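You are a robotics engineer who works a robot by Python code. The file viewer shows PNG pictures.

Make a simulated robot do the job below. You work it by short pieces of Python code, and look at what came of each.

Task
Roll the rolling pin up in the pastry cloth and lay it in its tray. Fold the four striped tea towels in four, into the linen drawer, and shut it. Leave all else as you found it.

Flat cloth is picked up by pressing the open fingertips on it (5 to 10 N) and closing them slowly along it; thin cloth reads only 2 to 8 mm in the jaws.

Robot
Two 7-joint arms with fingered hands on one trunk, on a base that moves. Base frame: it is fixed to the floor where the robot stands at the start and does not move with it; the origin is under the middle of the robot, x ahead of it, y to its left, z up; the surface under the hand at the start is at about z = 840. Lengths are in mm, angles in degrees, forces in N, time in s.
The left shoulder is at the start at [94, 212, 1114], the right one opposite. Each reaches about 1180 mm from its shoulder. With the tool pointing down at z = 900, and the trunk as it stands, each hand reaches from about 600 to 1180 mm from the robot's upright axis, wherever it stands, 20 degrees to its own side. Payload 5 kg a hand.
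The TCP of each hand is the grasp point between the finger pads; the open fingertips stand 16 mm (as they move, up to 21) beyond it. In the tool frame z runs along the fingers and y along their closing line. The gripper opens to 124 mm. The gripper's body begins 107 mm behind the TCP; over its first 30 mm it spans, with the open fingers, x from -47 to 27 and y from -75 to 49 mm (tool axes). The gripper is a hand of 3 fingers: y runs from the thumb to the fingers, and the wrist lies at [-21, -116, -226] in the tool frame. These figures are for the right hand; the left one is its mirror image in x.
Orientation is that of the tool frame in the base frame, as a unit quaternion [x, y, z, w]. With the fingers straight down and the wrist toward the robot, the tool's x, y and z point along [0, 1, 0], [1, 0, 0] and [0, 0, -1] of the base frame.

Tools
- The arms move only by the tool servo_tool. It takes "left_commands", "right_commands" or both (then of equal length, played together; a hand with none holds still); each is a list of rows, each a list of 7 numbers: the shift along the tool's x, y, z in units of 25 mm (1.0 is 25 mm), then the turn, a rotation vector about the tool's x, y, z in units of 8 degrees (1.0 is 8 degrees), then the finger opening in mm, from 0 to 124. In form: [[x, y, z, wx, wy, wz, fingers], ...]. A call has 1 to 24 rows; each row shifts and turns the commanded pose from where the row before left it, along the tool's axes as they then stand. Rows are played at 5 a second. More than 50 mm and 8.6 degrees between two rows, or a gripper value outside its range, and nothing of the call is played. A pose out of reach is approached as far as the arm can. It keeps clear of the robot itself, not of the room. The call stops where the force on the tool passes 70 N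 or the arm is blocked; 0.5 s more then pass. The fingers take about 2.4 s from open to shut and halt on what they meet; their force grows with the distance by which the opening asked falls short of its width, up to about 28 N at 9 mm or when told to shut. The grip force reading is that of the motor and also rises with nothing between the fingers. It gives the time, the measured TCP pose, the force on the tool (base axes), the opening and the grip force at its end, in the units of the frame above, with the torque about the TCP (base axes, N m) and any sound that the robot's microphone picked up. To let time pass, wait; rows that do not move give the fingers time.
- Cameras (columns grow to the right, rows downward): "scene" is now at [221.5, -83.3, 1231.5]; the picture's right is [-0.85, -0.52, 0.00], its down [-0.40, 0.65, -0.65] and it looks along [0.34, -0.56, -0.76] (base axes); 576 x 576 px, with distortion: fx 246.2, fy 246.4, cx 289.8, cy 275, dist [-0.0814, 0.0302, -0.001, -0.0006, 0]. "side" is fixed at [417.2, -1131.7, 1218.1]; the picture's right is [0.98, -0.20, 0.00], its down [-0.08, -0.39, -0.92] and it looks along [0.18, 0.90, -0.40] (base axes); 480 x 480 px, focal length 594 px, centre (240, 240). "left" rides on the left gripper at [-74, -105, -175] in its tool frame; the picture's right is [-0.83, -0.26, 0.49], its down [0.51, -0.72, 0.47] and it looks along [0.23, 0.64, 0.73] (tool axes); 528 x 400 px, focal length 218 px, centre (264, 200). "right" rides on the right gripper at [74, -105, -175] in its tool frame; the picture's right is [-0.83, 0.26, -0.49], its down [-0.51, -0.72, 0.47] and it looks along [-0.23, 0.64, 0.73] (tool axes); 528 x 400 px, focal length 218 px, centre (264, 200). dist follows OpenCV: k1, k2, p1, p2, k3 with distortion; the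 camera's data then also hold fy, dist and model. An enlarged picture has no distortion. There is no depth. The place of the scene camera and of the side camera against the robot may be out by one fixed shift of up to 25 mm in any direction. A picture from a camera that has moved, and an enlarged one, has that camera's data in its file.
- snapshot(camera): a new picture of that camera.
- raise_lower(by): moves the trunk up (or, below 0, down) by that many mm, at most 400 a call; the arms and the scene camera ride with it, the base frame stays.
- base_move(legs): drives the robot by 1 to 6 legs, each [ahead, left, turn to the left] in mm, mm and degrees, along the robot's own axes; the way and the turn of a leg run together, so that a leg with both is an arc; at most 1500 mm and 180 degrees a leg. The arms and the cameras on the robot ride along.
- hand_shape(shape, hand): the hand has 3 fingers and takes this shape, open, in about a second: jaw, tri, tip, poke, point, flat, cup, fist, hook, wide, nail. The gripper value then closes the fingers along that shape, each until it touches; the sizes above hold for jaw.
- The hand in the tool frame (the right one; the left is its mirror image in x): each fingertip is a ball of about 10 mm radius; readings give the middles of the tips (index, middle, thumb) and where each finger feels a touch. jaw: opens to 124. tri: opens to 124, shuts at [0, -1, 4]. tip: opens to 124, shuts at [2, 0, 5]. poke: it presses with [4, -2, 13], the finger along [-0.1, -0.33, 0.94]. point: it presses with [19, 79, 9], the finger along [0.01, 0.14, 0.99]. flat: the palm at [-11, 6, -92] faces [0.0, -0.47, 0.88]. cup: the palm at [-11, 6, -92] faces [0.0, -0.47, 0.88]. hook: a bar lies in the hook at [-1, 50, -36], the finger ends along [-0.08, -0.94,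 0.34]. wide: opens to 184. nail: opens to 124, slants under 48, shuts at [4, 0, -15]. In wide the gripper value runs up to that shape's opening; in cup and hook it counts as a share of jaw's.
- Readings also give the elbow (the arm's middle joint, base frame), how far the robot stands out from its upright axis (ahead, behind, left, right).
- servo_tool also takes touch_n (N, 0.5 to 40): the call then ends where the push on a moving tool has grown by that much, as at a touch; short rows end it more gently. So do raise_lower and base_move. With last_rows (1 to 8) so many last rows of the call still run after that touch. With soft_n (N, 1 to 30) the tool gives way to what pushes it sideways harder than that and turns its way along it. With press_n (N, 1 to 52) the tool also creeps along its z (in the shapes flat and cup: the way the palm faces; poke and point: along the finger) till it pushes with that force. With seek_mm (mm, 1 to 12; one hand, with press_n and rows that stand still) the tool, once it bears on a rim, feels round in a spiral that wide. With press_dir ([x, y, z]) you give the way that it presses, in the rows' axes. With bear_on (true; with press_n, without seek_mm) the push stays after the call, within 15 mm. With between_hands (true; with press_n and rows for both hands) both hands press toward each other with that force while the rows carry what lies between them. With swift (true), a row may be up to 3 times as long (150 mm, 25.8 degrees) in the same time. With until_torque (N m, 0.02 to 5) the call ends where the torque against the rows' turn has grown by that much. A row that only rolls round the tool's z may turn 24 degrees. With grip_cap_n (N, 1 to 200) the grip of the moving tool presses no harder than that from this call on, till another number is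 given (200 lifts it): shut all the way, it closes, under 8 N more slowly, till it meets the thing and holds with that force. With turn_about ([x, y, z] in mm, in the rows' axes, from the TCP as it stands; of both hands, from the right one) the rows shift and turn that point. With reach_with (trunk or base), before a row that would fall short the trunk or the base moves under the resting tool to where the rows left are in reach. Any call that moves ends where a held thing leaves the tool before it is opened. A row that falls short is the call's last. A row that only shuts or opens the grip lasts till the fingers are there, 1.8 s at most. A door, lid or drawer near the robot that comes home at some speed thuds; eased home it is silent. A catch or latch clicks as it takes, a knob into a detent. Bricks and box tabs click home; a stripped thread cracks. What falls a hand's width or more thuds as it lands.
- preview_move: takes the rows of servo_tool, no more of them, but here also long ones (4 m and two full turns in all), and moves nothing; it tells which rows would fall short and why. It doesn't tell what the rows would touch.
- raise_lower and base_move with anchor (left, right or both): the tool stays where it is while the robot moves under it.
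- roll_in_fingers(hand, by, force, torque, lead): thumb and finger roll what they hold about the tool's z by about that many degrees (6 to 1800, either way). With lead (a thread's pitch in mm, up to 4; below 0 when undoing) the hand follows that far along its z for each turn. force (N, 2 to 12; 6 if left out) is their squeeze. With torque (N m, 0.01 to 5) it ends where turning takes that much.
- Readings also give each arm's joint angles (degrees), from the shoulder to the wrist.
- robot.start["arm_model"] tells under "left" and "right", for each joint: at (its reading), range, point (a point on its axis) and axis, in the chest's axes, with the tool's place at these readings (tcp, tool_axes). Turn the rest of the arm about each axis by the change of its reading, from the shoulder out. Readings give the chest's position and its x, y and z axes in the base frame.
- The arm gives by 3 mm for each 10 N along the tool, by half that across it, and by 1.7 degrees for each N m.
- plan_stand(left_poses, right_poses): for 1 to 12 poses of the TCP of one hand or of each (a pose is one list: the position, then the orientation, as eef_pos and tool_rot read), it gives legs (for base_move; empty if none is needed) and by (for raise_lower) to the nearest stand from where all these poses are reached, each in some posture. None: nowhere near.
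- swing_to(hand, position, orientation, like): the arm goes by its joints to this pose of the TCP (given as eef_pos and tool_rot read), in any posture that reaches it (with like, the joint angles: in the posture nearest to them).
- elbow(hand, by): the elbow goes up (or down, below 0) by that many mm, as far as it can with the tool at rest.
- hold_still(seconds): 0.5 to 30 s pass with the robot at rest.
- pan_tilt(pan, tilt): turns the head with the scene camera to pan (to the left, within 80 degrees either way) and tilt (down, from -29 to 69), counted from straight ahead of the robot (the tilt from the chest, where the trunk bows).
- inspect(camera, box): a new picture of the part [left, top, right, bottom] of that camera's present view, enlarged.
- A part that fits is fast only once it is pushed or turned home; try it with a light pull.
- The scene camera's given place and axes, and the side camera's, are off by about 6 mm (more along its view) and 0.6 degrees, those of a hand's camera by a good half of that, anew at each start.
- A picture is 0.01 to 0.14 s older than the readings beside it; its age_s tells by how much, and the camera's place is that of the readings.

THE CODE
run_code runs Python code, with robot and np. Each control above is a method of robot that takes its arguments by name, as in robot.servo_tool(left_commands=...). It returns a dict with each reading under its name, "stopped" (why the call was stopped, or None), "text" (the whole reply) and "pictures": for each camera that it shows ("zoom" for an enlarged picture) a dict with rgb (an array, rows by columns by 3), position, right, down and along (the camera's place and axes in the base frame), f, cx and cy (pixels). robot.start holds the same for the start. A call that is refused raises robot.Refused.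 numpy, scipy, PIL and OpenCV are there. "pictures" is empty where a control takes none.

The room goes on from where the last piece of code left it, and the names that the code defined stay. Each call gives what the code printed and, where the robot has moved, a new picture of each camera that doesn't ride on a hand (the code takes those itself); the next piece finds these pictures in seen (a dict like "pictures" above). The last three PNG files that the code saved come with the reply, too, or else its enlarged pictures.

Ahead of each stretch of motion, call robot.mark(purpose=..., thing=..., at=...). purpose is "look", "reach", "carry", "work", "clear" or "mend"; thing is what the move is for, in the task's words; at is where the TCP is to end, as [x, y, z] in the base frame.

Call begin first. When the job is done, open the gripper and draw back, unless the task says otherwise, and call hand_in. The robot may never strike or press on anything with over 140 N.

Request:
begin()

```text
The code runs in /workdir/runs/start0.
t: 0.0
left_eef_pos: [852.7, -25.9, 1030.4]
left_tool_rot: [0.707, 0.707, -0.001, 0.0]
left_wrist_force: [-0.4, 0.3, 0.4]
left_moment: [-0.03, -0.01, -0.02]
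left_finger_gap: 123.5
left_gripper_force: 0.1
left_shape: jaw
left_fingertips: [[-8.7, 71.7, 4.0], [16.5, 70.9, 5.7], [-0.2, -72.1, 2.8]]
left_joint angles: [97.7, 1.6, -29.0, 91.6, 14.7, -113.3, 31.9]
left_elbow: [532.2, 207.5, 924.5]
right_eef_pos: [510.5, -551.8, 1077.6]
right_tool_rot: [0.707, 0.707, 0.0, 0.0]
right_wrist_force: [0.1, 0.1, 0.9]
right_moment: [-0.01, 0.02, 0.03]
right_finger_gap: 123.3
right_gripper_force: 0.0
right_shape: jaw
right_fingertips: [[8.8, 71.3, 4.2], [-15.9, 71.3, 5.2], [0.6, -71.6, 1.7]]
right_joint angles: [29.4, 71.1, 48.9, 122.6, 80.8, -101.5, 18.1]
right_elbow: [106.7, -674.7, 983.9]
trunk travel left (down, up): [-304.0, 260.0]
robot x, y, heading: [-0.4, 1.3, 0.1]
stands out: [948.0, 293.0, 290.0, 755.0]
chest position: [77.5, -0.7, 1126.1]
chest axes: [[0.8213, 0.0, -0.5706], [0.0, 1.0, 0.0], [0.5706, 0.0, 0.8213]]
head pan, tilt: [-58.4, 49.3]
at 0 s; pictures: scene, side
```

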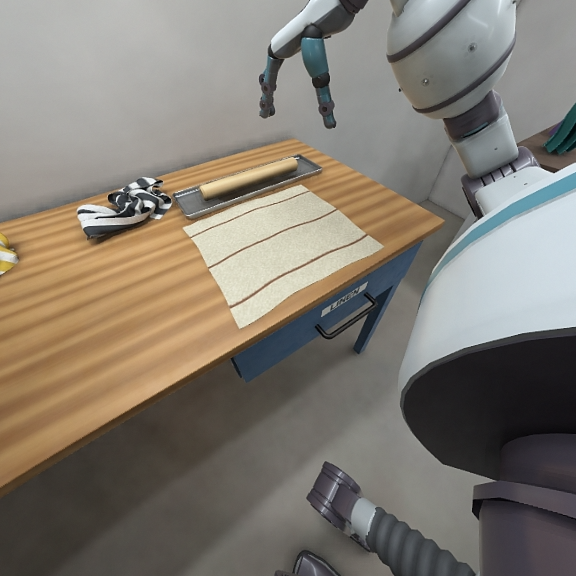

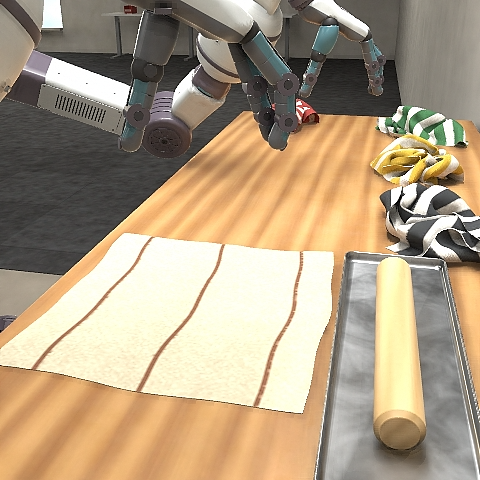

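```python
import json, numpy as np, cv2
from PIL import Image
print(robot.start.keys())
for k,v in robot.start.items():
    if k not in ('pictures','text'): print(k, v)
for k,p in robot.start['pictures'].items():
    print(k, {a:(b if a!='rgb' else b.shape) for a,b in p.items()})
print([m for m in dir(robot) if not m.startswith('_')])
L=robot.snapshot(camera='left'); R=robot.snapshot(camera='right')
print(L['text'])
Image.fromarray(L['pictures']['left']['rgb']).resize((1056,800)).save('l.png')
Image.fromarray(R['pictures']['right']['rgb']).resize((1056,800)).save('r.png')
Image.fromarray(robot.start['pictures']['scene']['rgb']).resize((1152,1152)).save('s.png')
```

```text
dict_keys(['stopped', 'text', 't', 'left_eef_pos', 'left_tool_rot', 'left_wrist_force', 'left_moment', 'left_finger_gap', 'left_gripper_force', 'left_shape', 'left_fingertips', 'left_joint angles', 'left_elbow', 'right_eef_pos', 'right_tool_rot', 'right_wrist_force', 'right_moment', 'right_finger_gap', 'right_gripper_force', 'right_shape', 'right_fingertips', 'right_joint angles', 'right_elbow', 'trunk travel left (down, up)', 'robot x, y, heading', 'stands out', 'chest position', 'chest axes', 'head pan, tilt', 'pictures', 'arm_model'])
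stopped None
t 0.0
left_eef_pos [852.7, -25.9, 1030.4]
left_tool_rot [0.707, 0.707, -0.001, 0.0]
left_wrist_force [-0.4, 0.3, 0.4]
left_moment [-0.03, -0.01, -0.02]
left_finger_gap 123.5
left_gripper_force 0.1
left_shape jaw
left_fingertips [[-8.7, 71.7, 4.0], [16.5, 70.9, 5.7], [-0.2, -72.1, 2.8]]
left_joint angles [97.7, 1.6, -29.0, 91.6, 14.7, -113.3, 31.9]
left_elbow [532.2, 207.5, 924.5]
right_eef_pos [510.5, -551.8, 1077.6]
right_tool_rot [0.707, 0.707, 0.0, 0.0]
right_wrist_force [0.1, 0.1, 0.9]
right_moment [-0.01, 0.02, 0.03]
right_finger_gap 123.3
right_gripper_force 0.0
right_shape jaw
right_fingertips [[8.8, 71.3, 4.2], [-15.9, 71.3, 5.2], [0.6, -71.6, 1.7]]
right_joint angles [29.4, 71.1, 48.9, 122.6, 80.8, -101.5, 18.1]
right_elbow [106.7, -674.7, 983.9]
trunk travel left (down, up) [-304.0, 260.0]
robot x, y, heading [-0.4, 1.3, 0.1]
stands out [948.0, 293.0, 290.0, 755.0]
chest position [77.5, -0.7, 1126.1]
chest axes [[0.8213, 0.0, -0.5706], [0.0, 1.0, 0.0], [0.5706, 0.0, 0.8213]]
head pan, tilt [-58.4, 49.3]
arm_model {'left': {'at': [97.73, 1.58, -28.97, 91.6, 14.74, -113.31, 31.86], 'range': [[-66.0, 170.0], [-23.0, 147.0], [-147.0, 147.0], [2.0, 144.0], [-164.0, 164.0], [-115.0, 115.0], [-172.0, 172.0]], 'point': [[20.0, 127.9, 0.0], [20.0, 211.7, 0.0], [162.2, 215.7, 19.3], [490.1, 207.5, 95.5], [506.9, 139.6, 223.4], [467.3, -6.0, 483.1], [519.5, -6.0, 465.9]], 'axis': [[0.0, -1.0, 0.0], [-0.1346, 0.0, 0.9909], [-0.9905, -0.0276, -0.1345], [0.0891, -0.8746, -0.4767], [0.132, 0.4847, -0.8647], [-0.165, -0.8494, -0.5013], [-0.9499, -0.0001, 0.3126]], 'slides': [False, False, False, False, False, False, False], 'tcp': [691.0, -27.3, 363.9], 'tool_axes': [[-0.0001, 1.0, 0.0], [0.8213, 0.0, 0.5704], [0.5704, 0.0, -0.8213]]}, 'right': {'at': [29.37, 71.12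, 48.92, 122.56, 80.84, -101.47, 18.07], 'range': [[-66.0, 170.0], [-23.0, 147.0], [-147.0, 147.0], [2.0, 144.0], [-164.0, 164.0], [-115.0, 115.0], [-172.0, 172.0]], 'point': [[20.0, -128.0, 0.0], [20.0, -211.7, 0.0], [42.8, -347.5, -40.5], [103.9, -673.2, -101.0], [127.5, -663.6, 42.5], [158.3, -572.4, 327.0], [210.5, -572.4, 309.8]], 'axis': [[0.0, -1.0, 0.0], [-0.8715, 0.0, -0.4904], [0.1587, -0.9462, -0.282], [-0.9618, -0.2126, 0.1722], [0.1025, 0.3037, 0.9472], [0.0974, -0.9507, 0.2943], [0.9498, 0.0005, -0.3128]], 'slides': [False, False, False, False, False, False, False], 'tcp': [382.0, -550.9, 207.8], 'tool_axes': [[-0.0004, 1.0, 0.0003], [0.8214, 0.0002, 0.5703], [0.5703, 0.0005, -0.8214]]}}
scene {'position': array([ 221.5,  -83.3, 1231.5]), 'right': array([-0.8519, -0.5237,  0.    ]), 'down': array([-0.397 ,  0.6457, -0.6523]), 'along': array([ 0.3416, -0.5557, -0.758 ]), 'f': 246.2, 'cx': 289.8, 'cy': 275.0, 'fy': 246.4, 'dist': array([-0.0814,  0.0302, -0.001 , -0.0006,  0.    ]), 'model': 'radial', 'age_s': 0.043, 'rgb': (576, 576, 3)}
right {'position': array([ 404.1, -478.3, 1253.8]), 'right': array([ 0.2619, -0.8294,  0.4935]), 'down': array([-0.7225, -0.5075, -0.4695]), 'along': array([ 0.6399, -0.2336, -0.7322]), 'f': 218.2, 'cx': 264.0, 'cy': 200.0, 'age_s': 0.02, 'rgb': (400, 528, 3)}
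left {'position': array([ 746. , -101.2, 1203.6]), 'right': array([-0.261 , -0.8301, -0.4927]), 'down': array([-0.722 ,  0.5068, -0.4713]), 'along': array([ 0.6408,  0.2327, -0.7315]), 'f': 218.2, 'cx': 264.0, 'cy': 200.0, 'age_s': 0.039, 'rgb': (400, 528, 3)}
side {'position': array([  417.2, -1131.7,  1218.1]), 'right': array([ 0.9799, -0.1996,  0.    ]), 'down': array([-0.0798, -0.3916, -0.9167]), 'along': array([ 0.183 ,  0.8982, -0.3997]), 'f': 594.2, 'cx': 240.0, 'cy': 240.0, 'age_s': 0.055, 'rgb': (480, 480, 3)}
['Refused', 'start']
taken
at 0 s; pictures: l.png, r.png, s.png
```

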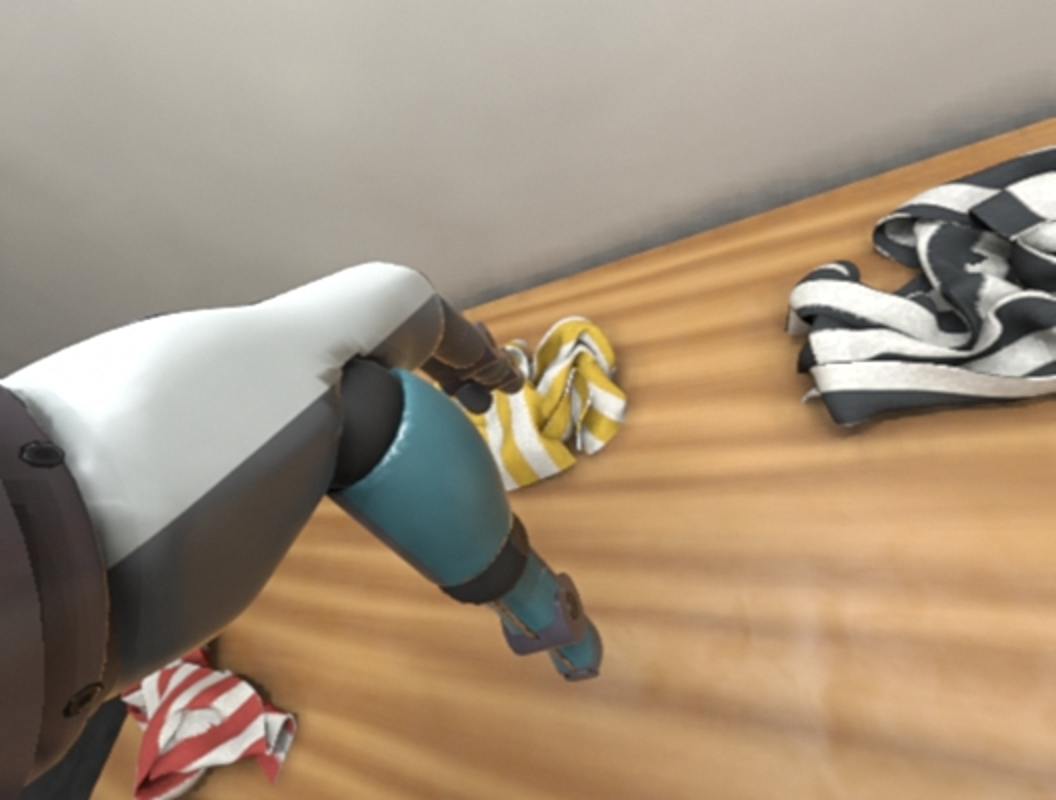

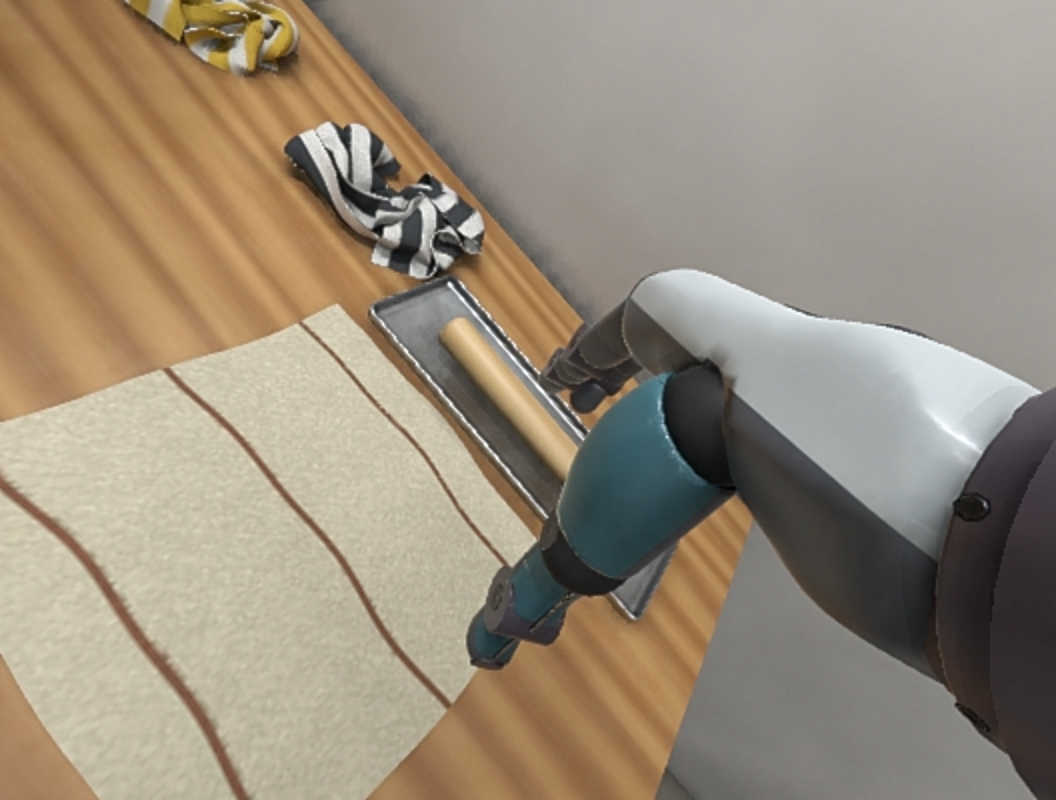

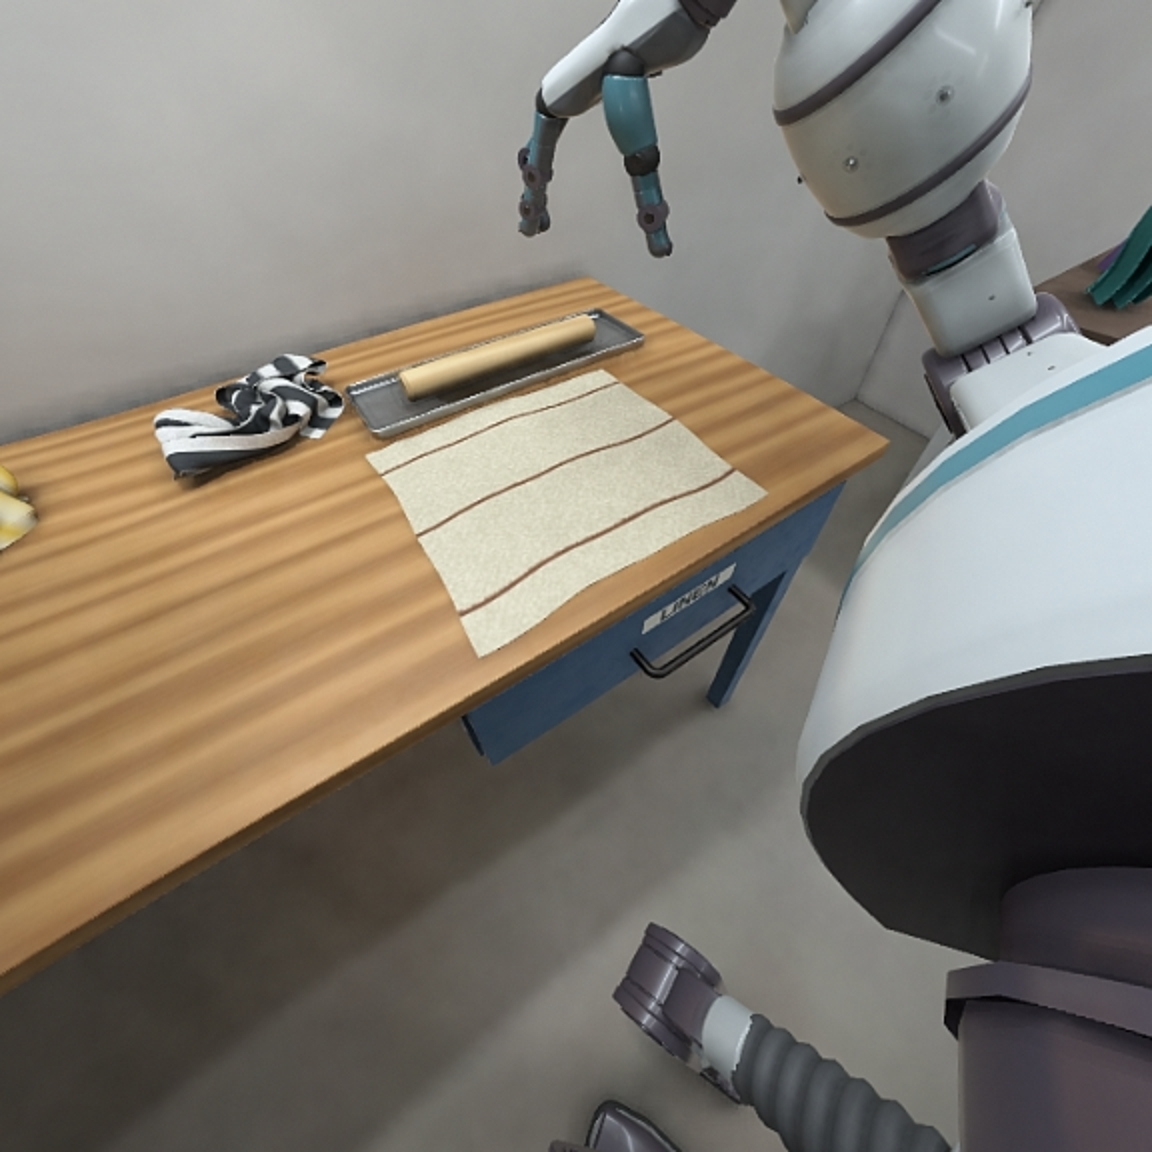

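```python
import numpy as np, cv2, time
from PIL import Image
from scipy.spatial.transform import Rotation as Rot, Slerp
np.set_printoptions(precision=1, suppress=True, linewidth=150)
def proj(p, X):
    X=np.asarray(X,float); d=X-p['position']
    x=d@p['right']; y=d@p['down']; z=d@p['along']
    z=np.where(z<1,np.nan,z)
    a=x/z; b=y/z
    if 'dist' in p and p['dist'] is not None:
        k1,k2,p1,p2,k3=p['dist']; r2=a*a+b*b
        f=1+k1*r2+k2*r2*r2+k3*r2**3
        a,b=a*f+2*p1*a*b+p2*(r2+2*a*a), b*f+p1*(r2+2*b*b)+2*p2*a*b
    return np.stack([p['cx']+p['f']*a, p['cy']+p.get('fy',p['f'])*b],-1)
def ray(p,u,v):
    a=(u-p['cx'])/p['f']; b=(v-p['cy'])/p.get('fy',p['f'])
    if 'dist' in p and p['dist'] is not None:
        k1,k2,p1,p2,k3=p['dist']; a0,b0=a,b
        for _ in range(30):
            r2=a*a+b*b; f=1+k1*r2+k2*r2*r2+k3*r2**3
            a=(a0-(2*p1*a*b+p2*(r2+2*a*a)))/f; b=(b0-(p1*(r2+2*b*b)+2*p2*a*b))/f
    d=a*p['right']+b*p['down']+p['along']
    return d/np.linalg.norm(d)
def bp(p,u,v,z=840):
    d=ray(p,u,v); t=(z-p['position'][2])/d[2]
    return p['position']+t*d
def tri(*obs):
    A=np.zeros((3,3)); b=np.zeros(3)
    for p,u,v in obs:
        d=ray(p,u,v); M=np.eye(3)-np.outer(d,d); A+=M; b+=M@p['position']
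    X=np.linalg.solve(A,b)
    return X,[float(np.linalg.norm((np.eye(3)-np.outer(ray(p,u,v),ray(p,u,v)))@(X-p['position']))) for p,u,v in obs]
def ortho(p,xr,yr,z=840,s=1.0,grid=100,name=None):
    # up = +x, left = +y
    xs=np.arange(xr[1],xr[0],-1/s); ys=np.arange(yr[1],yr[0],-1/s)
    Xg,Yg=np.meshgrid(xs,ys,indexing='ij')
    P=np.stack([Xg,Yg,np.full_like(Xg,z)],-1)
    uv=np.nan_to_num(proj(p,P),nan=-1e4).astype(np.float32)
    im=cv2.remap(np.ascontiguousarray(p['rgb']),uv[...,0]-0.5,uv[...,1]-0.5,cv2.INTER_CUBIC)
    if grid:
        ov=im.copy()
        for x in np.arange(np.ceil(xr[0]/grid)*grid,xr[1],grid):
            r=int(round((xr[1]-x)*s)); cv2.line(ov,(0,r),(im.shape[1],r),(0,80,255),1)
        for y in np.arange(np.ceil(yr[0]/grid)*grid,yr[1],grid):
            c=int(round((yr[1]-y)*s)); cv2.line(ov,(c,0),(c,im.shape[0]),(0,80,255),1)
        im=cv2.addWeighted(im,0.65,ov,0.35,0)
        for x in np.arange(np.ceil(xr[0]/grid)*grid,xr[1],grid):
            r=int(round((xr[1]-x)*s)); cv2.putText(im,str(int(x)),(2,r-2),0,0.4,(0,0,255),1)
        for y in np.arange(np.ceil(yr[0]/grid)*grid,yr[1],grid):
            c=int(round((yr[1]-y)*s)); cv2.putText(im,str(int(y)),(c+2,12),0,0.4,(0,0,255),1)
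    if name: Image.fromarray(im).save(name)
    return im
S0=robot.start['pictures']
ortho(S0['scene'],(200,1300),(-1200,200),s=0.8,name='o1.png')
ortho(S0['right'],(200,1300),(-1200,200),s=0.8,name='o2.png')
ortho(S0['side'],(200,1300),(-1000,1200),s=0.55,name='o3.png')
```

```text
at 0 s; pictures: o1.png, o2.png, o3.png
```

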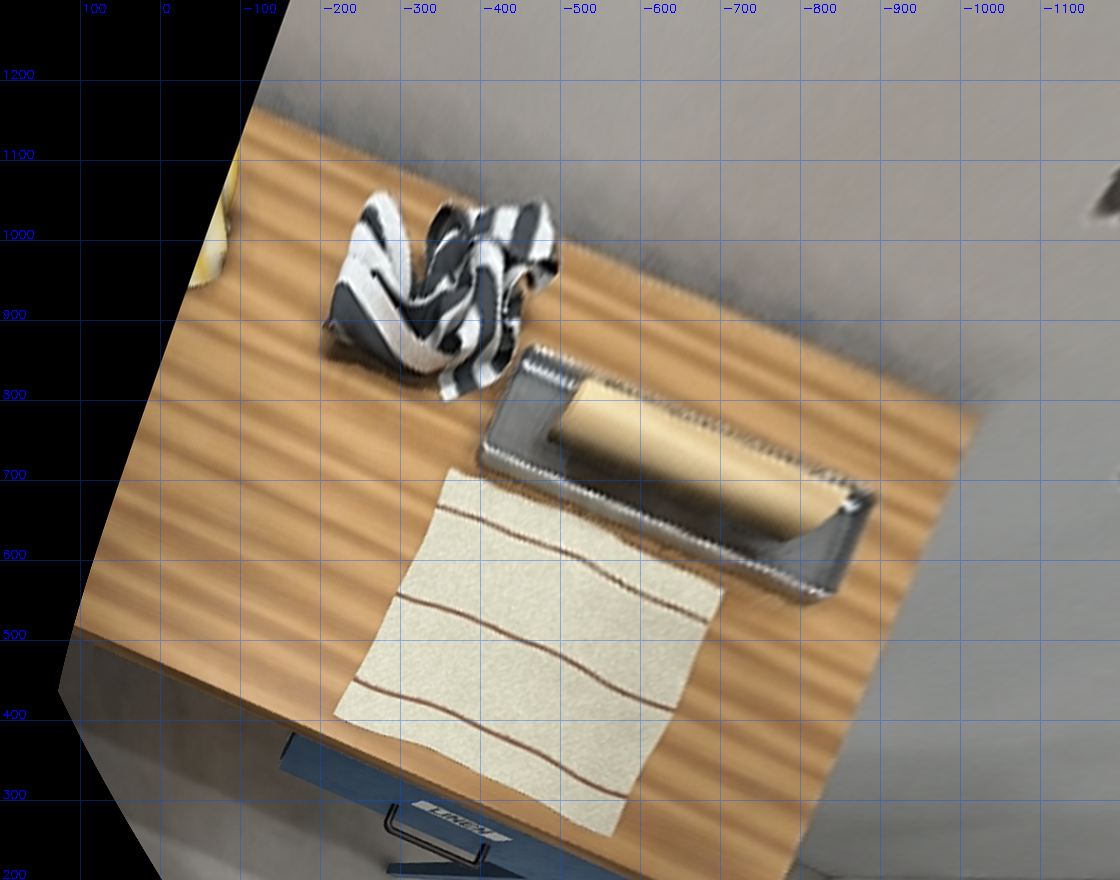

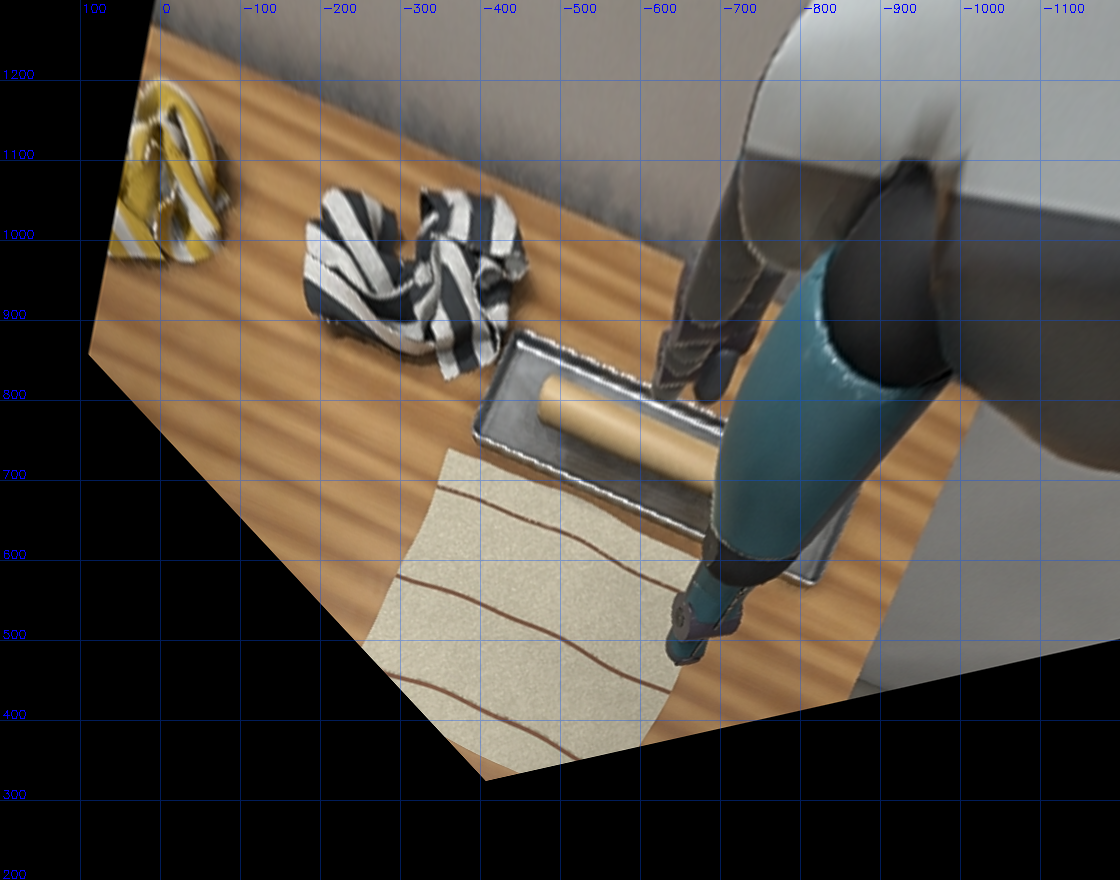

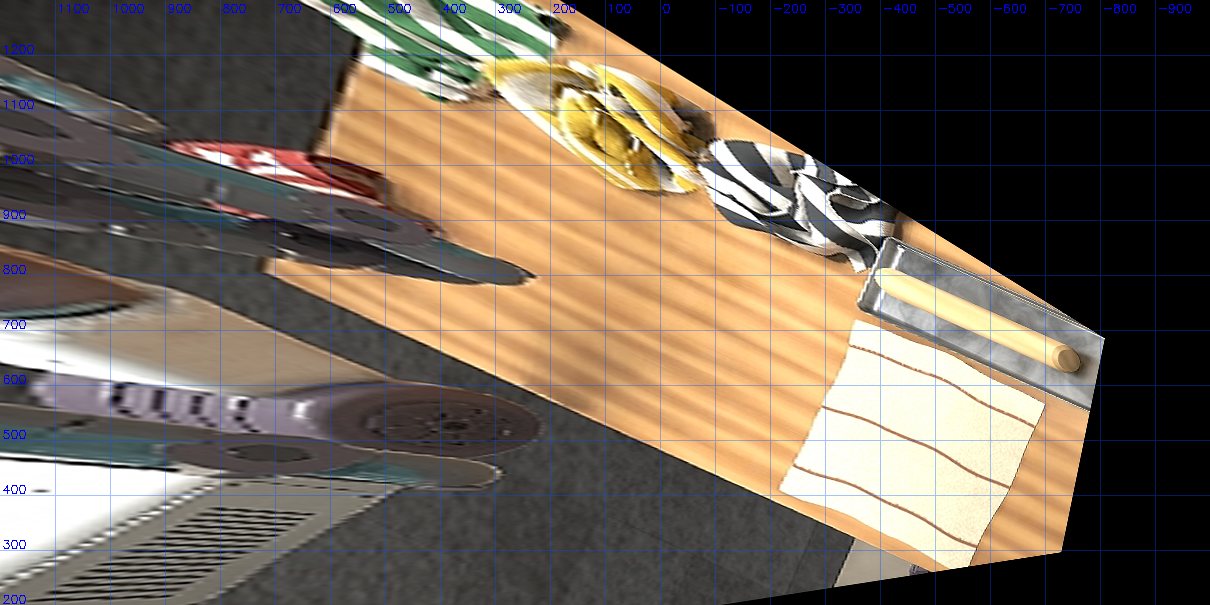

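```python
robot.mark(purpose='look', thing='tea towels', at=[852.7,-25.9,1030.4])
r=robot.pan_tilt(pan=5, tilt=42)
print(r['text'])
```

```text
t: 1.7
left_eef_pos: [852.7, -25.9, 1030.4]
left_tool_rot: [0.707, 0.707, -0.001, 0.0]
left_wrist_force: [-0.4, -0.7, -0.8]
left_moment: [-0.05, -0.02, 0.0]
left_finger_gap: 123.5
left_gripper_force: 0.1
left_shape: jaw
left_fingertips: [[-8.7, 71.7, 4.0], [16.5, 70.9, 5.7], [-0.2, -72.1, 2.8]]
left_joint angles: [97.7, 1.6, -29.0, 91.6, 14.7, -113.3, 31.9]
left_elbow: [532.2, 207.5, 924.5]
right_eef_pos: [510.5, -551.8, 1077.6]
right_tool_rot: [0.707, 0.707, 0.0, 0.0]
right_wrist_force: [0.2, -0.6, -0.6]
right_moment: [0.01, 0.03, 0.05]
right_finger_gap: 123.7
right_gripper_force: 0.0
right_shape: jaw
right_fingertips: [[8.8, 71.3, 4.2], [-15.9, 71.3, 5.2], [0.6, -71.6, 1.7]]
right_joint angles: [29.4, 71.1, 48.9, 122.6, 80.8, -101.5, 18.1]
right_elbow: [106.7, -674.7, 983.9]
trunk travel left (down, up): [-304.0, 260.0]
robot x, y, heading: [-0.4, 1.3, 0.1]
stands out: [948.0, 293.0, 290.0, 755.0]
chest position: [77.5, -0.7, 1126.1]
chest axes: [[0.8213, 0.0, -0.5705], [0.0, 1.0, 0.0], [0.5705, 0.0, 0.8213]]
head pan, tilt: [4.9, 42.1]
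at 2 s; pictures: scene, side
```

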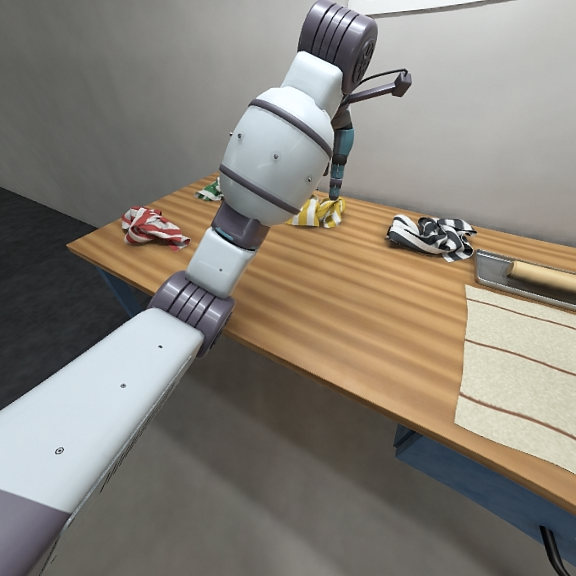

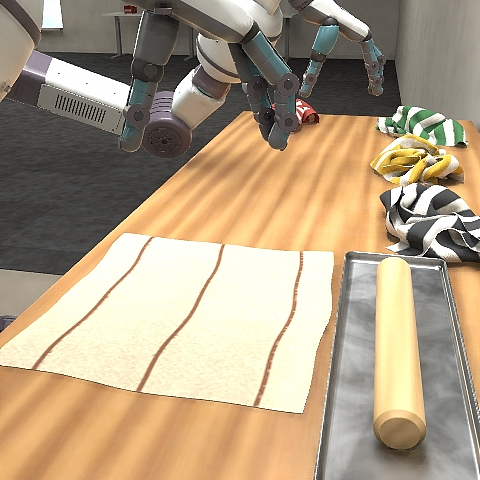

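```python
S1=dict(seen)
def zoom(cam,box,name=None):
    r=robot.inspect(camera=cam,box=[int(b) for b in box]); p=r['pictures']['zoom']
    if name: Image.fromarray(p['rgb']).save(name)
    return p
def toolR(r,h): return Rot.from_quat(r[h+'_tool_rot']).as_matrix()
def tips(r,h): return np.array(r[h+'_eef_pos'])+np.array(r[h+'_fingertips'])@toolR(r,h).T
def mark_pts(p,pts,name,scale=1,col=(255,0,0)):
    im=cv2.resize(p['rgb'],None,fx=scale,fy=scale,interpolation=cv2.INTER_CUBIC)
    for i,X in enumerate(pts):
        uv=proj(p,X)*scale
        if np.all(np.isfinite(uv)):
            cv2.drawMarker(im,(int(round(uv[0])),int(round(uv[1]))),col,0,10,1)
            cv2.putText(im,str(i),(int(uv[0])+5,int(uv[1])-5),0,0.45,col,1)
    Image.fromarray(im).save(name)
T=np.vstack([tips(r,'left'),tips(r,'right')]); print(T)
z1=zoom('side',[100,0,400,200]); print({a:(b if a!='rgb' else b.shape) for a,b in z1.items()})
mark_pts(z1,T,'a.png',scale=2)
z2=zoom('scene',[270,130,390,250]); print({a:(b if a!='rgb' else b.shape) for a,b in z2.items()})
mark_pts(z2,T,'b.png',scale=1)
mark_pts(S0['scene'],T,'c.png',scale=2)
```

```text
[[ 924.4  -34.6 1026.3]
 [ 923.6   -9.4 1024.6]
 [ 780.6  -26.1 1027.7]
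 [ 581.8 -543.  1073.4]
 [ 581.8 -567.7 1072.4]
 [ 438.9 -551.2 1075.9]]
{'position': array([  417.2, -1131.7,  1218.1]), 'right': array([ 1. , -0.2,  0. ]), 'down': array([-0.1, -0.4, -0.9]), 'along': array([ 0.2,  0.9, -0.4]), 'f': 950.7, 'cx': 224.0, 'cy': 384.0, 'age_s': 0.067, 'rgb': (480, 480, 3)}
{'position': array([ 276.3,    9.1, 1244.3]), 'right': array([ 0.1, -1. ,  0. ]), 'down': array([-0.7, -0.1, -0.7]), 'along': array([ 0.7,  0.1, -0.7]), 'f': 1134.6, 'cx': 95.1, 'cy': 691.3, 'age_s': 0.022, 'rgb': (576, 576, 3)}
at 2 s; pictures: a.png, b.png, c.png
```

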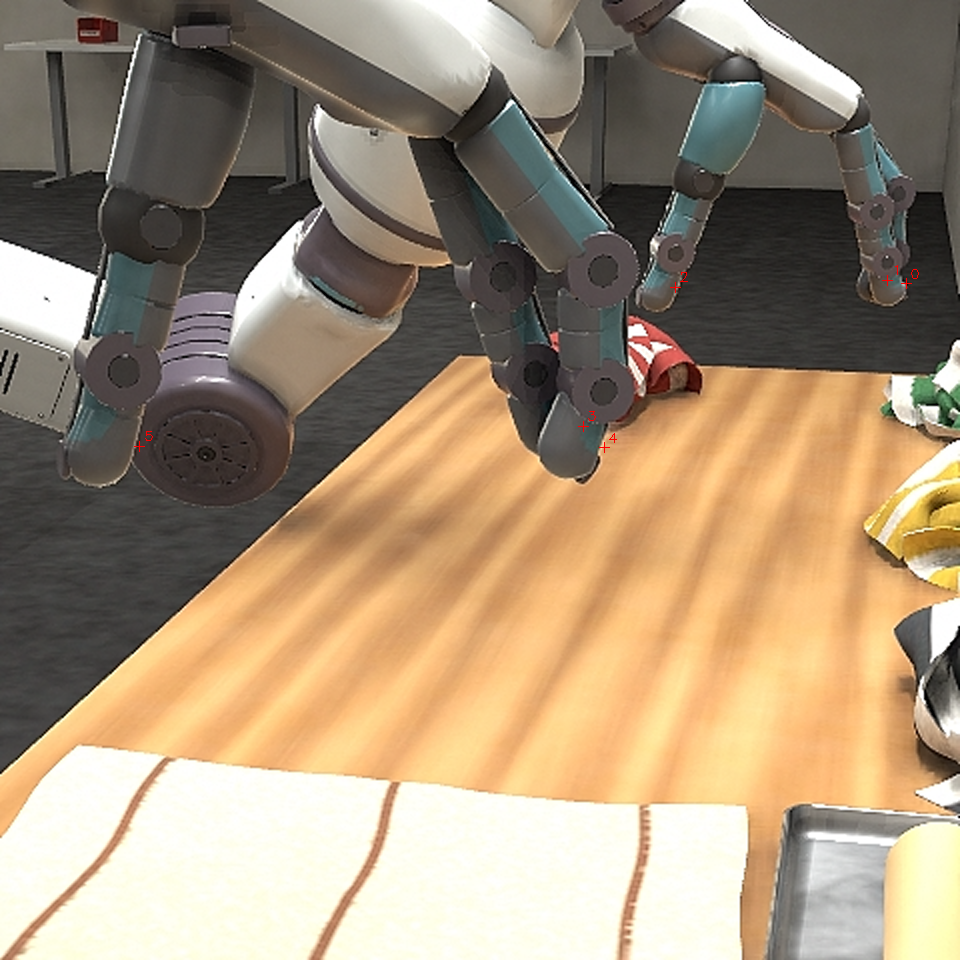

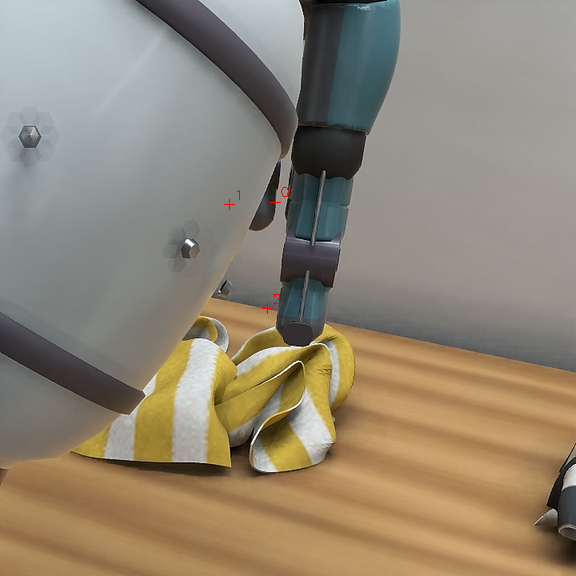

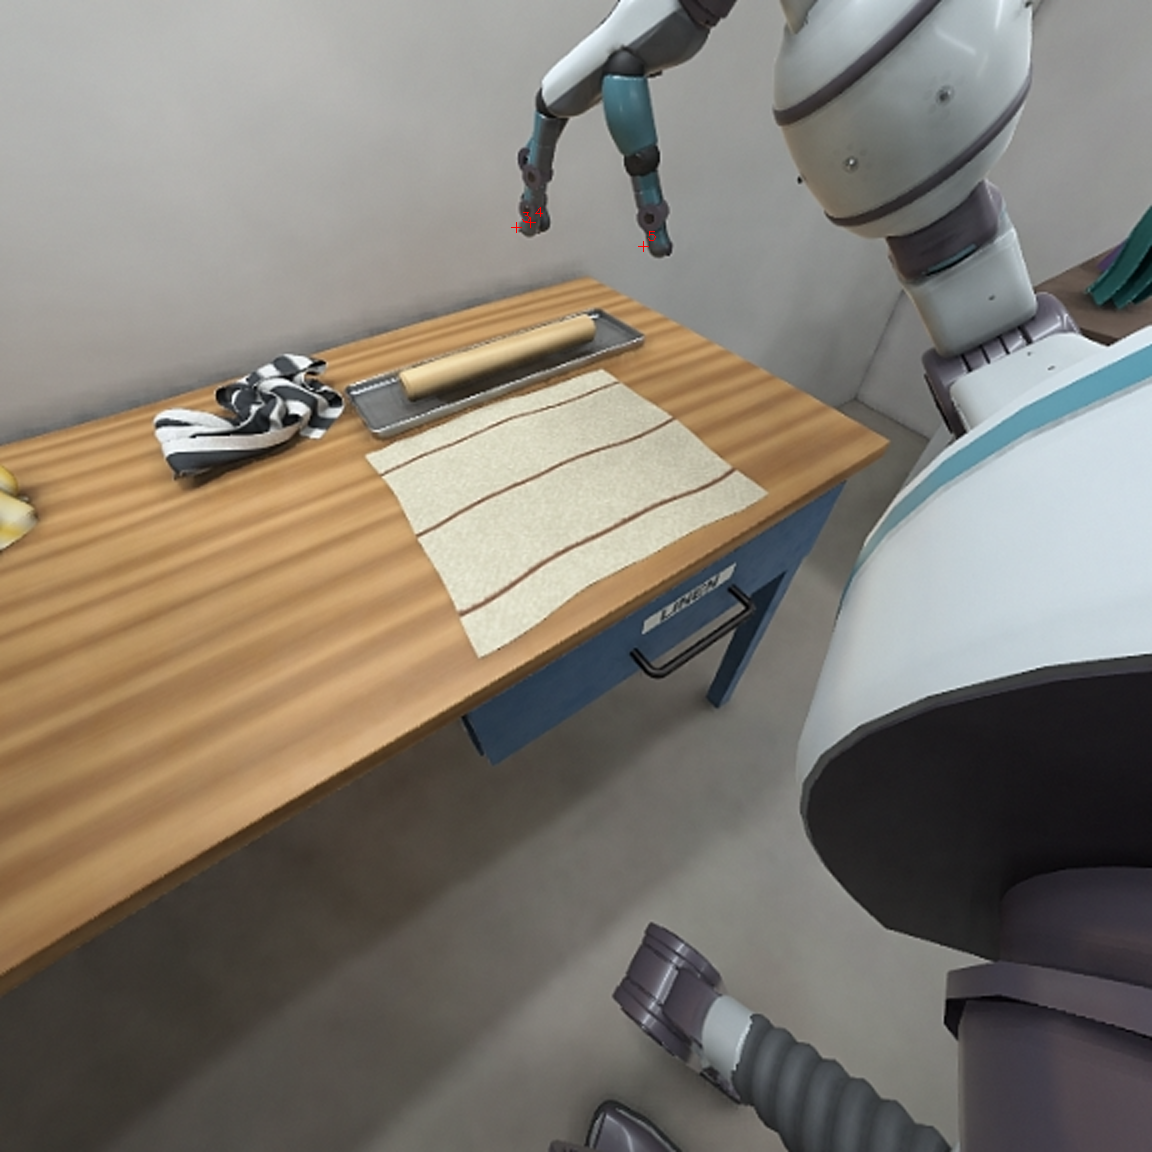

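```python
def crop(p,box,scale,name=None,step=10):
    l,t,r_,b=box
    im=cv2.resize(p['rgb'][t:b,l:r_],None,fx=scale,fy=scale,interpolation=cv2.INTER_CUBIC)
    if name: Image.fromarray(im).save(name)
    return im
# rough 3D feature list (scene-frame), refine by looking at patches
feat={'FL':(712,-362),'s3L':(668,-345),'s2L':(558,-295),'s1L':(450,-243),'NL':(408,-217),'NR':(255,-563),'s1R':(303,-585),'s2R':(414,-644),'s3R':(522,-683),'FR':(564,-703)}
R0=R['pictures']['right']; L0=L['pictures']['left']
cams={'s0':(S0['scene'],(0,0)),'s1':(S1['scene'],(0,0)),'side':(S0['side'],(0,0)),'r':(R0,(24,3))}
rows=[];cent={}
for cn,(p,off) in cams.items():
    row=[]
    for fn,(x,y) in feat.items():
        uv=proj(p,[x+off[0],y+off[1],841]); 
        h,w=p['rgb'].shape[:2]
        if np.all(np.isfinite(uv)) and 0<=uv[0]<w and 0<=uv[1]<h:
            c=np.round(uv).astype(int); cent[cn,fn]=c
            pad=np.pad(p['rgb'],((8,8),(8,8),(0,0)))
            pa=cv2.resize(pad[c[1]:c[1]+16,c[0]:c[0]+16],None,fx=8,fy=8,interpolation=cv2.INTER_CUBIC)
            cv2.drawMarker(pa,(64,64),(255,0,0),0,8,1)
        else: pa=np.zeros((128,128,3),np.uint8)
        cv2.putText(pa,cn+' '+fn,(2,12),0,0.4,(0,0,255),1)
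        row.append(pa)
    rows.append(np.hstack(row))
Image.fromarray(np.vstack(rows)).save('a.png')
print(cent)
```

```text
{('s0', 'FL'): array([183, 228]), ('s0', 's3L'): array([190, 238]), ('s0', 's2L'): array([209, 268]), ('s0', 's1L'): array([231, 307]), ('s0', 'NL'): array([240, 328]), ('s0', 'NR'): array([384, 246]), ('s0', 's1R'): array([368, 234]), ('s0', 's2R'): array([337, 208]), ('s0', 's3R'): array([309, 191]), ('s0', 'FR'): array([300, 184]), ('s1', 'FL'): array([460, 287]), ('s1', 's3L'): array([460, 300]), ('s1', 's2L'): array([458, 341]), ('s1', 's1L'): array([453, 396]), ('s1', 'NL'): array([446, 423]), ('side', 'FL'): array([330, 254]), ('side', 's3L'): array([298, 252]), ('side', 's2L'): array([221, 244]), ('side', 's1L'): array([150, 237]), ('side', 'NL'): array([123, 233]), ('side', 's1R'): array([ 28, 375]), ('side', 's2R'): array([138, 397]), ('side', 's3R'): array([254, 408]), ('side', 'FR'): array([302, 415]), ('r', 'FL'): array([167, 152]), ('r', 's3L'): array([148, 160]), ('r', 's2L'): array([ 81, 183]), ('r', 's2R'): array([228, 352]), ('r', 's3R'): array([264, 296]), ('r', 'FR'): array([277, 280])}
at 2 s; pictures: a.png
```

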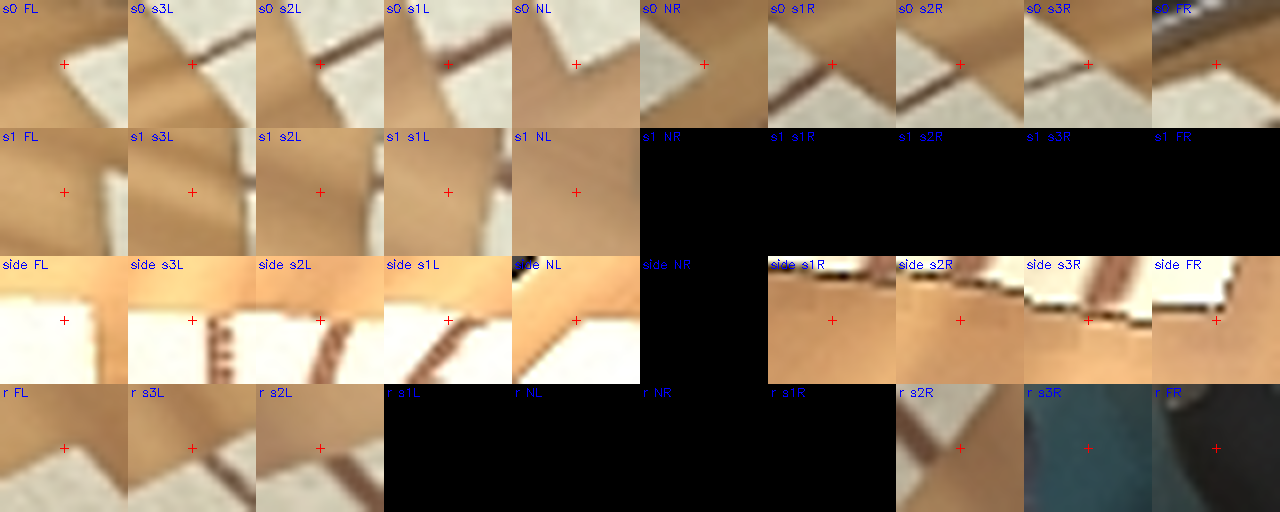

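```python
from scipy.optimize import least_squares
pk={'s0':{'FL':(61,63),'s3L':(65,63),'s2L':(60,66),'s1L':(56,72),'NL':(60,74),'NR':(70,68),'s1R':(61,66),'s2R':(62,67),'s3R':(65,64),'FR':(69,68)},
's1':{'FL':(105,40),'s3L':(115,54),'s2L':(115,55),'s1L':(110,52)},
'side':{'FL':(94,45),'s3L':(93,60),'s2L':(85,63),'s1L':(86,63),'NL':(65,60),'s1R':(110,18),'s2R':(69,20),'s3R':(79,53),'FR':(71,53)},
'r':{'FL':(79,60),'s3L':(78,70),'s2L':(78,74),'s2R':(42,78)}}
OBS=[]  # (kind, pic, feature name or xyz, uv, sigma)
kind={'s0':'scene','s1':'scene','side':'side','r':'right'}
for cn,d in pk.items():
    for fn,(a,b) in d.items():
        OBS.append((kind[cn],cams[cn][0],fn,cent[cn,fn]+(np.array([a,b])-64)/8,0.6))
for i,uv in {5:(101,452),4:(569,450),3:(533,428),2:(657,289),0:(886,286)}.items():
    OBS.append(('side',z1,T[i],np.array(uv)/2,2.0))
OBS.append(('scene',z2,T[2],np.array([301,322.]),3))
for i,uv in {5:(660,245),3:(530,226),4:(541,222)}.items():
    OBS.append(('scene',S0['scene'],T[i],np.array(uv)/2,1.0))
def applycal(p,k,C,head=0.0):
    q=dict(p); A=np.stack([p['right'],p['down'],p['along']],1)
    pos=p['position']+A@C[k][:3]
    if k=='side': pos=pos+C['G']
    if k=='scene': pos=pos+(Rot.from_euler('z',head*C.get('Grot',0),degrees=True).as_matrix()@C['G'])
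    A2=A@Rot.from_rotvec(np.radians(C[k][3:])).as_matrix()
    q['position']=pos; q['right'],q['down'],q['along']=A2[:,0],A2[:,1],A2[:,2]
    return q
fnames=list(feat)
def unpack(x):
    C={'G':x[0:3],'scene':x[3:9],'side':x[9:15],'right':x[15:21],'left':x[21:27]}
    return C,x[27],dict(zip(fnames,x[28:].reshape(-1,2)))
def res(x):
    C,zt,F=unpack(x); out=[]
    for k,p,f,uv,sg in OBS:
        X=np.r_[F[f],zt+1] if isinstance(f,str) else f
        out+=list((proj(applycal(p,k,C),X)-uv)/sg)
    out+=list(C['G']/15)
    for k in ('scene','side'): out+=list(C[k][:3]/np.array([4,4,7]))+list(C[k][3:]/0.45)
    for k in ('right','left'): out+=list(C[k][:3]/np.array([2,2,3.5]))+list(C[k][3:]/0.25)
    out.append((zt-840)/3)
    return np.array(out)
x0=np.r_[np.zeros(27),840,np.array([feat[f] for f in fnames],float).ravel()]
sol=least_squares(res,x0); CAL,ZT,F=unpack(sol.x)
np.set_printoptions(precision=2)
print(CAL,ZT,F); print(np.round(sol.fun,1))
```

```text
{'G': array([ 8.52,  8.67, -0.6 ]), 'scene': array([-0.79, -3.84,  6.61,  0.16, -0.5 ,  0.45]), 'side': array([ 5.78,  2.07, -4.77,  0.07,  0.01,  0.13]), 'right': array([-2.51,  1.03, -3.94, -0.21, -0.32,  0.1 ]), 'left': array([ 0., -0., -0., -0.,  0., -0.])} 839.9326803647168 {'FL': array([ 733.04, -356.92]), 's3L': array([ 686.56, -341.25]), 's2L': array([ 575.29, -289.98]), 's1L': array([ 468.3 , -236.04]), 'NL': array([ 422.85, -210.2 ]), 'NR': array([ 270.03, -552.33]), 's1R': array([ 320.25, -572.59]), 's2R': array([ 427.86, -633.16]), 's3R': array([ 537.64, -678.8 ]), 'FR': array([ 579.  , -697.96])}
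[-0.6  0.4  0.2 -0.5 -0.2 -0.4 -0.5 -0.5  0.7  0.4 -0.  -0.  -0.6  0.3  0.6  0.9  0.9 -0.8  0.4 -0.5 -1.2  0.9 -0.1 -0.3  0.5 -0.2  0.4 -0.1  0.3
  1.9 -0.3 -0.6 -0.1  0.  -0.5 -1.2  0.6 -0.2 -0.2  0.2  0.5  0.4  0.1 -0.4  0.  -0.2  0.   0.6  0.2 -0.  -0.4 -0.3 -0.4  0.1 -1.6 -0.3 -1.3  0.3
  2.8  0.4 -0.9  0.  -0.1 -0.2 -0.8 -0.4 -0.6 -0.2 -0.3  0.6  1.   0.1  0.6  0.6 -0.  -0.2 -1.   0.9  0.4 -1.1  1.   1.4  0.5 -0.7  0.1  0.   0.3
 -1.3  0.5 -1.1 -0.9 -1.3  0.4  0.  -0.  -0.  -0.   0.  -0.  -0. ]
at 2 s; pictures: none, as the robot has not moved
```

```python
TH=-24.0
def setTH(t):
    global TH,RT
    TH=t; RT=Rot.from_euler('z',TH,degrees=True).as_matrix()
setTH(-24.0)
STATE={'r':r}
def toT(X): return np.asarray(X,float)@RT
def toB(X): return np.asarray(X,float)@RT.T
def calT(p,k):
    q=applycal(p,k,CAL,STATE['r']['robot x, y, heading'][2])
    for a in ('position','right','down','along'): q[a]=toT(q[a])
    q['raw']=p; q['kind']=k
    return q
a=ortho(calT(S0['scene'],'scene'),(300,1250),(-800,300),s=1.0,name='a.png')
b=ortho(calT(S1['scene'],'scene'),(300,1250),(-300,1200),s=0.8,name='b.png')
c=ortho(calT(L0,'left'),(300,1250),(-300,1200),s=0.8,name='c.png')
```

```text
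at 2 s; pictures: a.png, b.png, c.png
```

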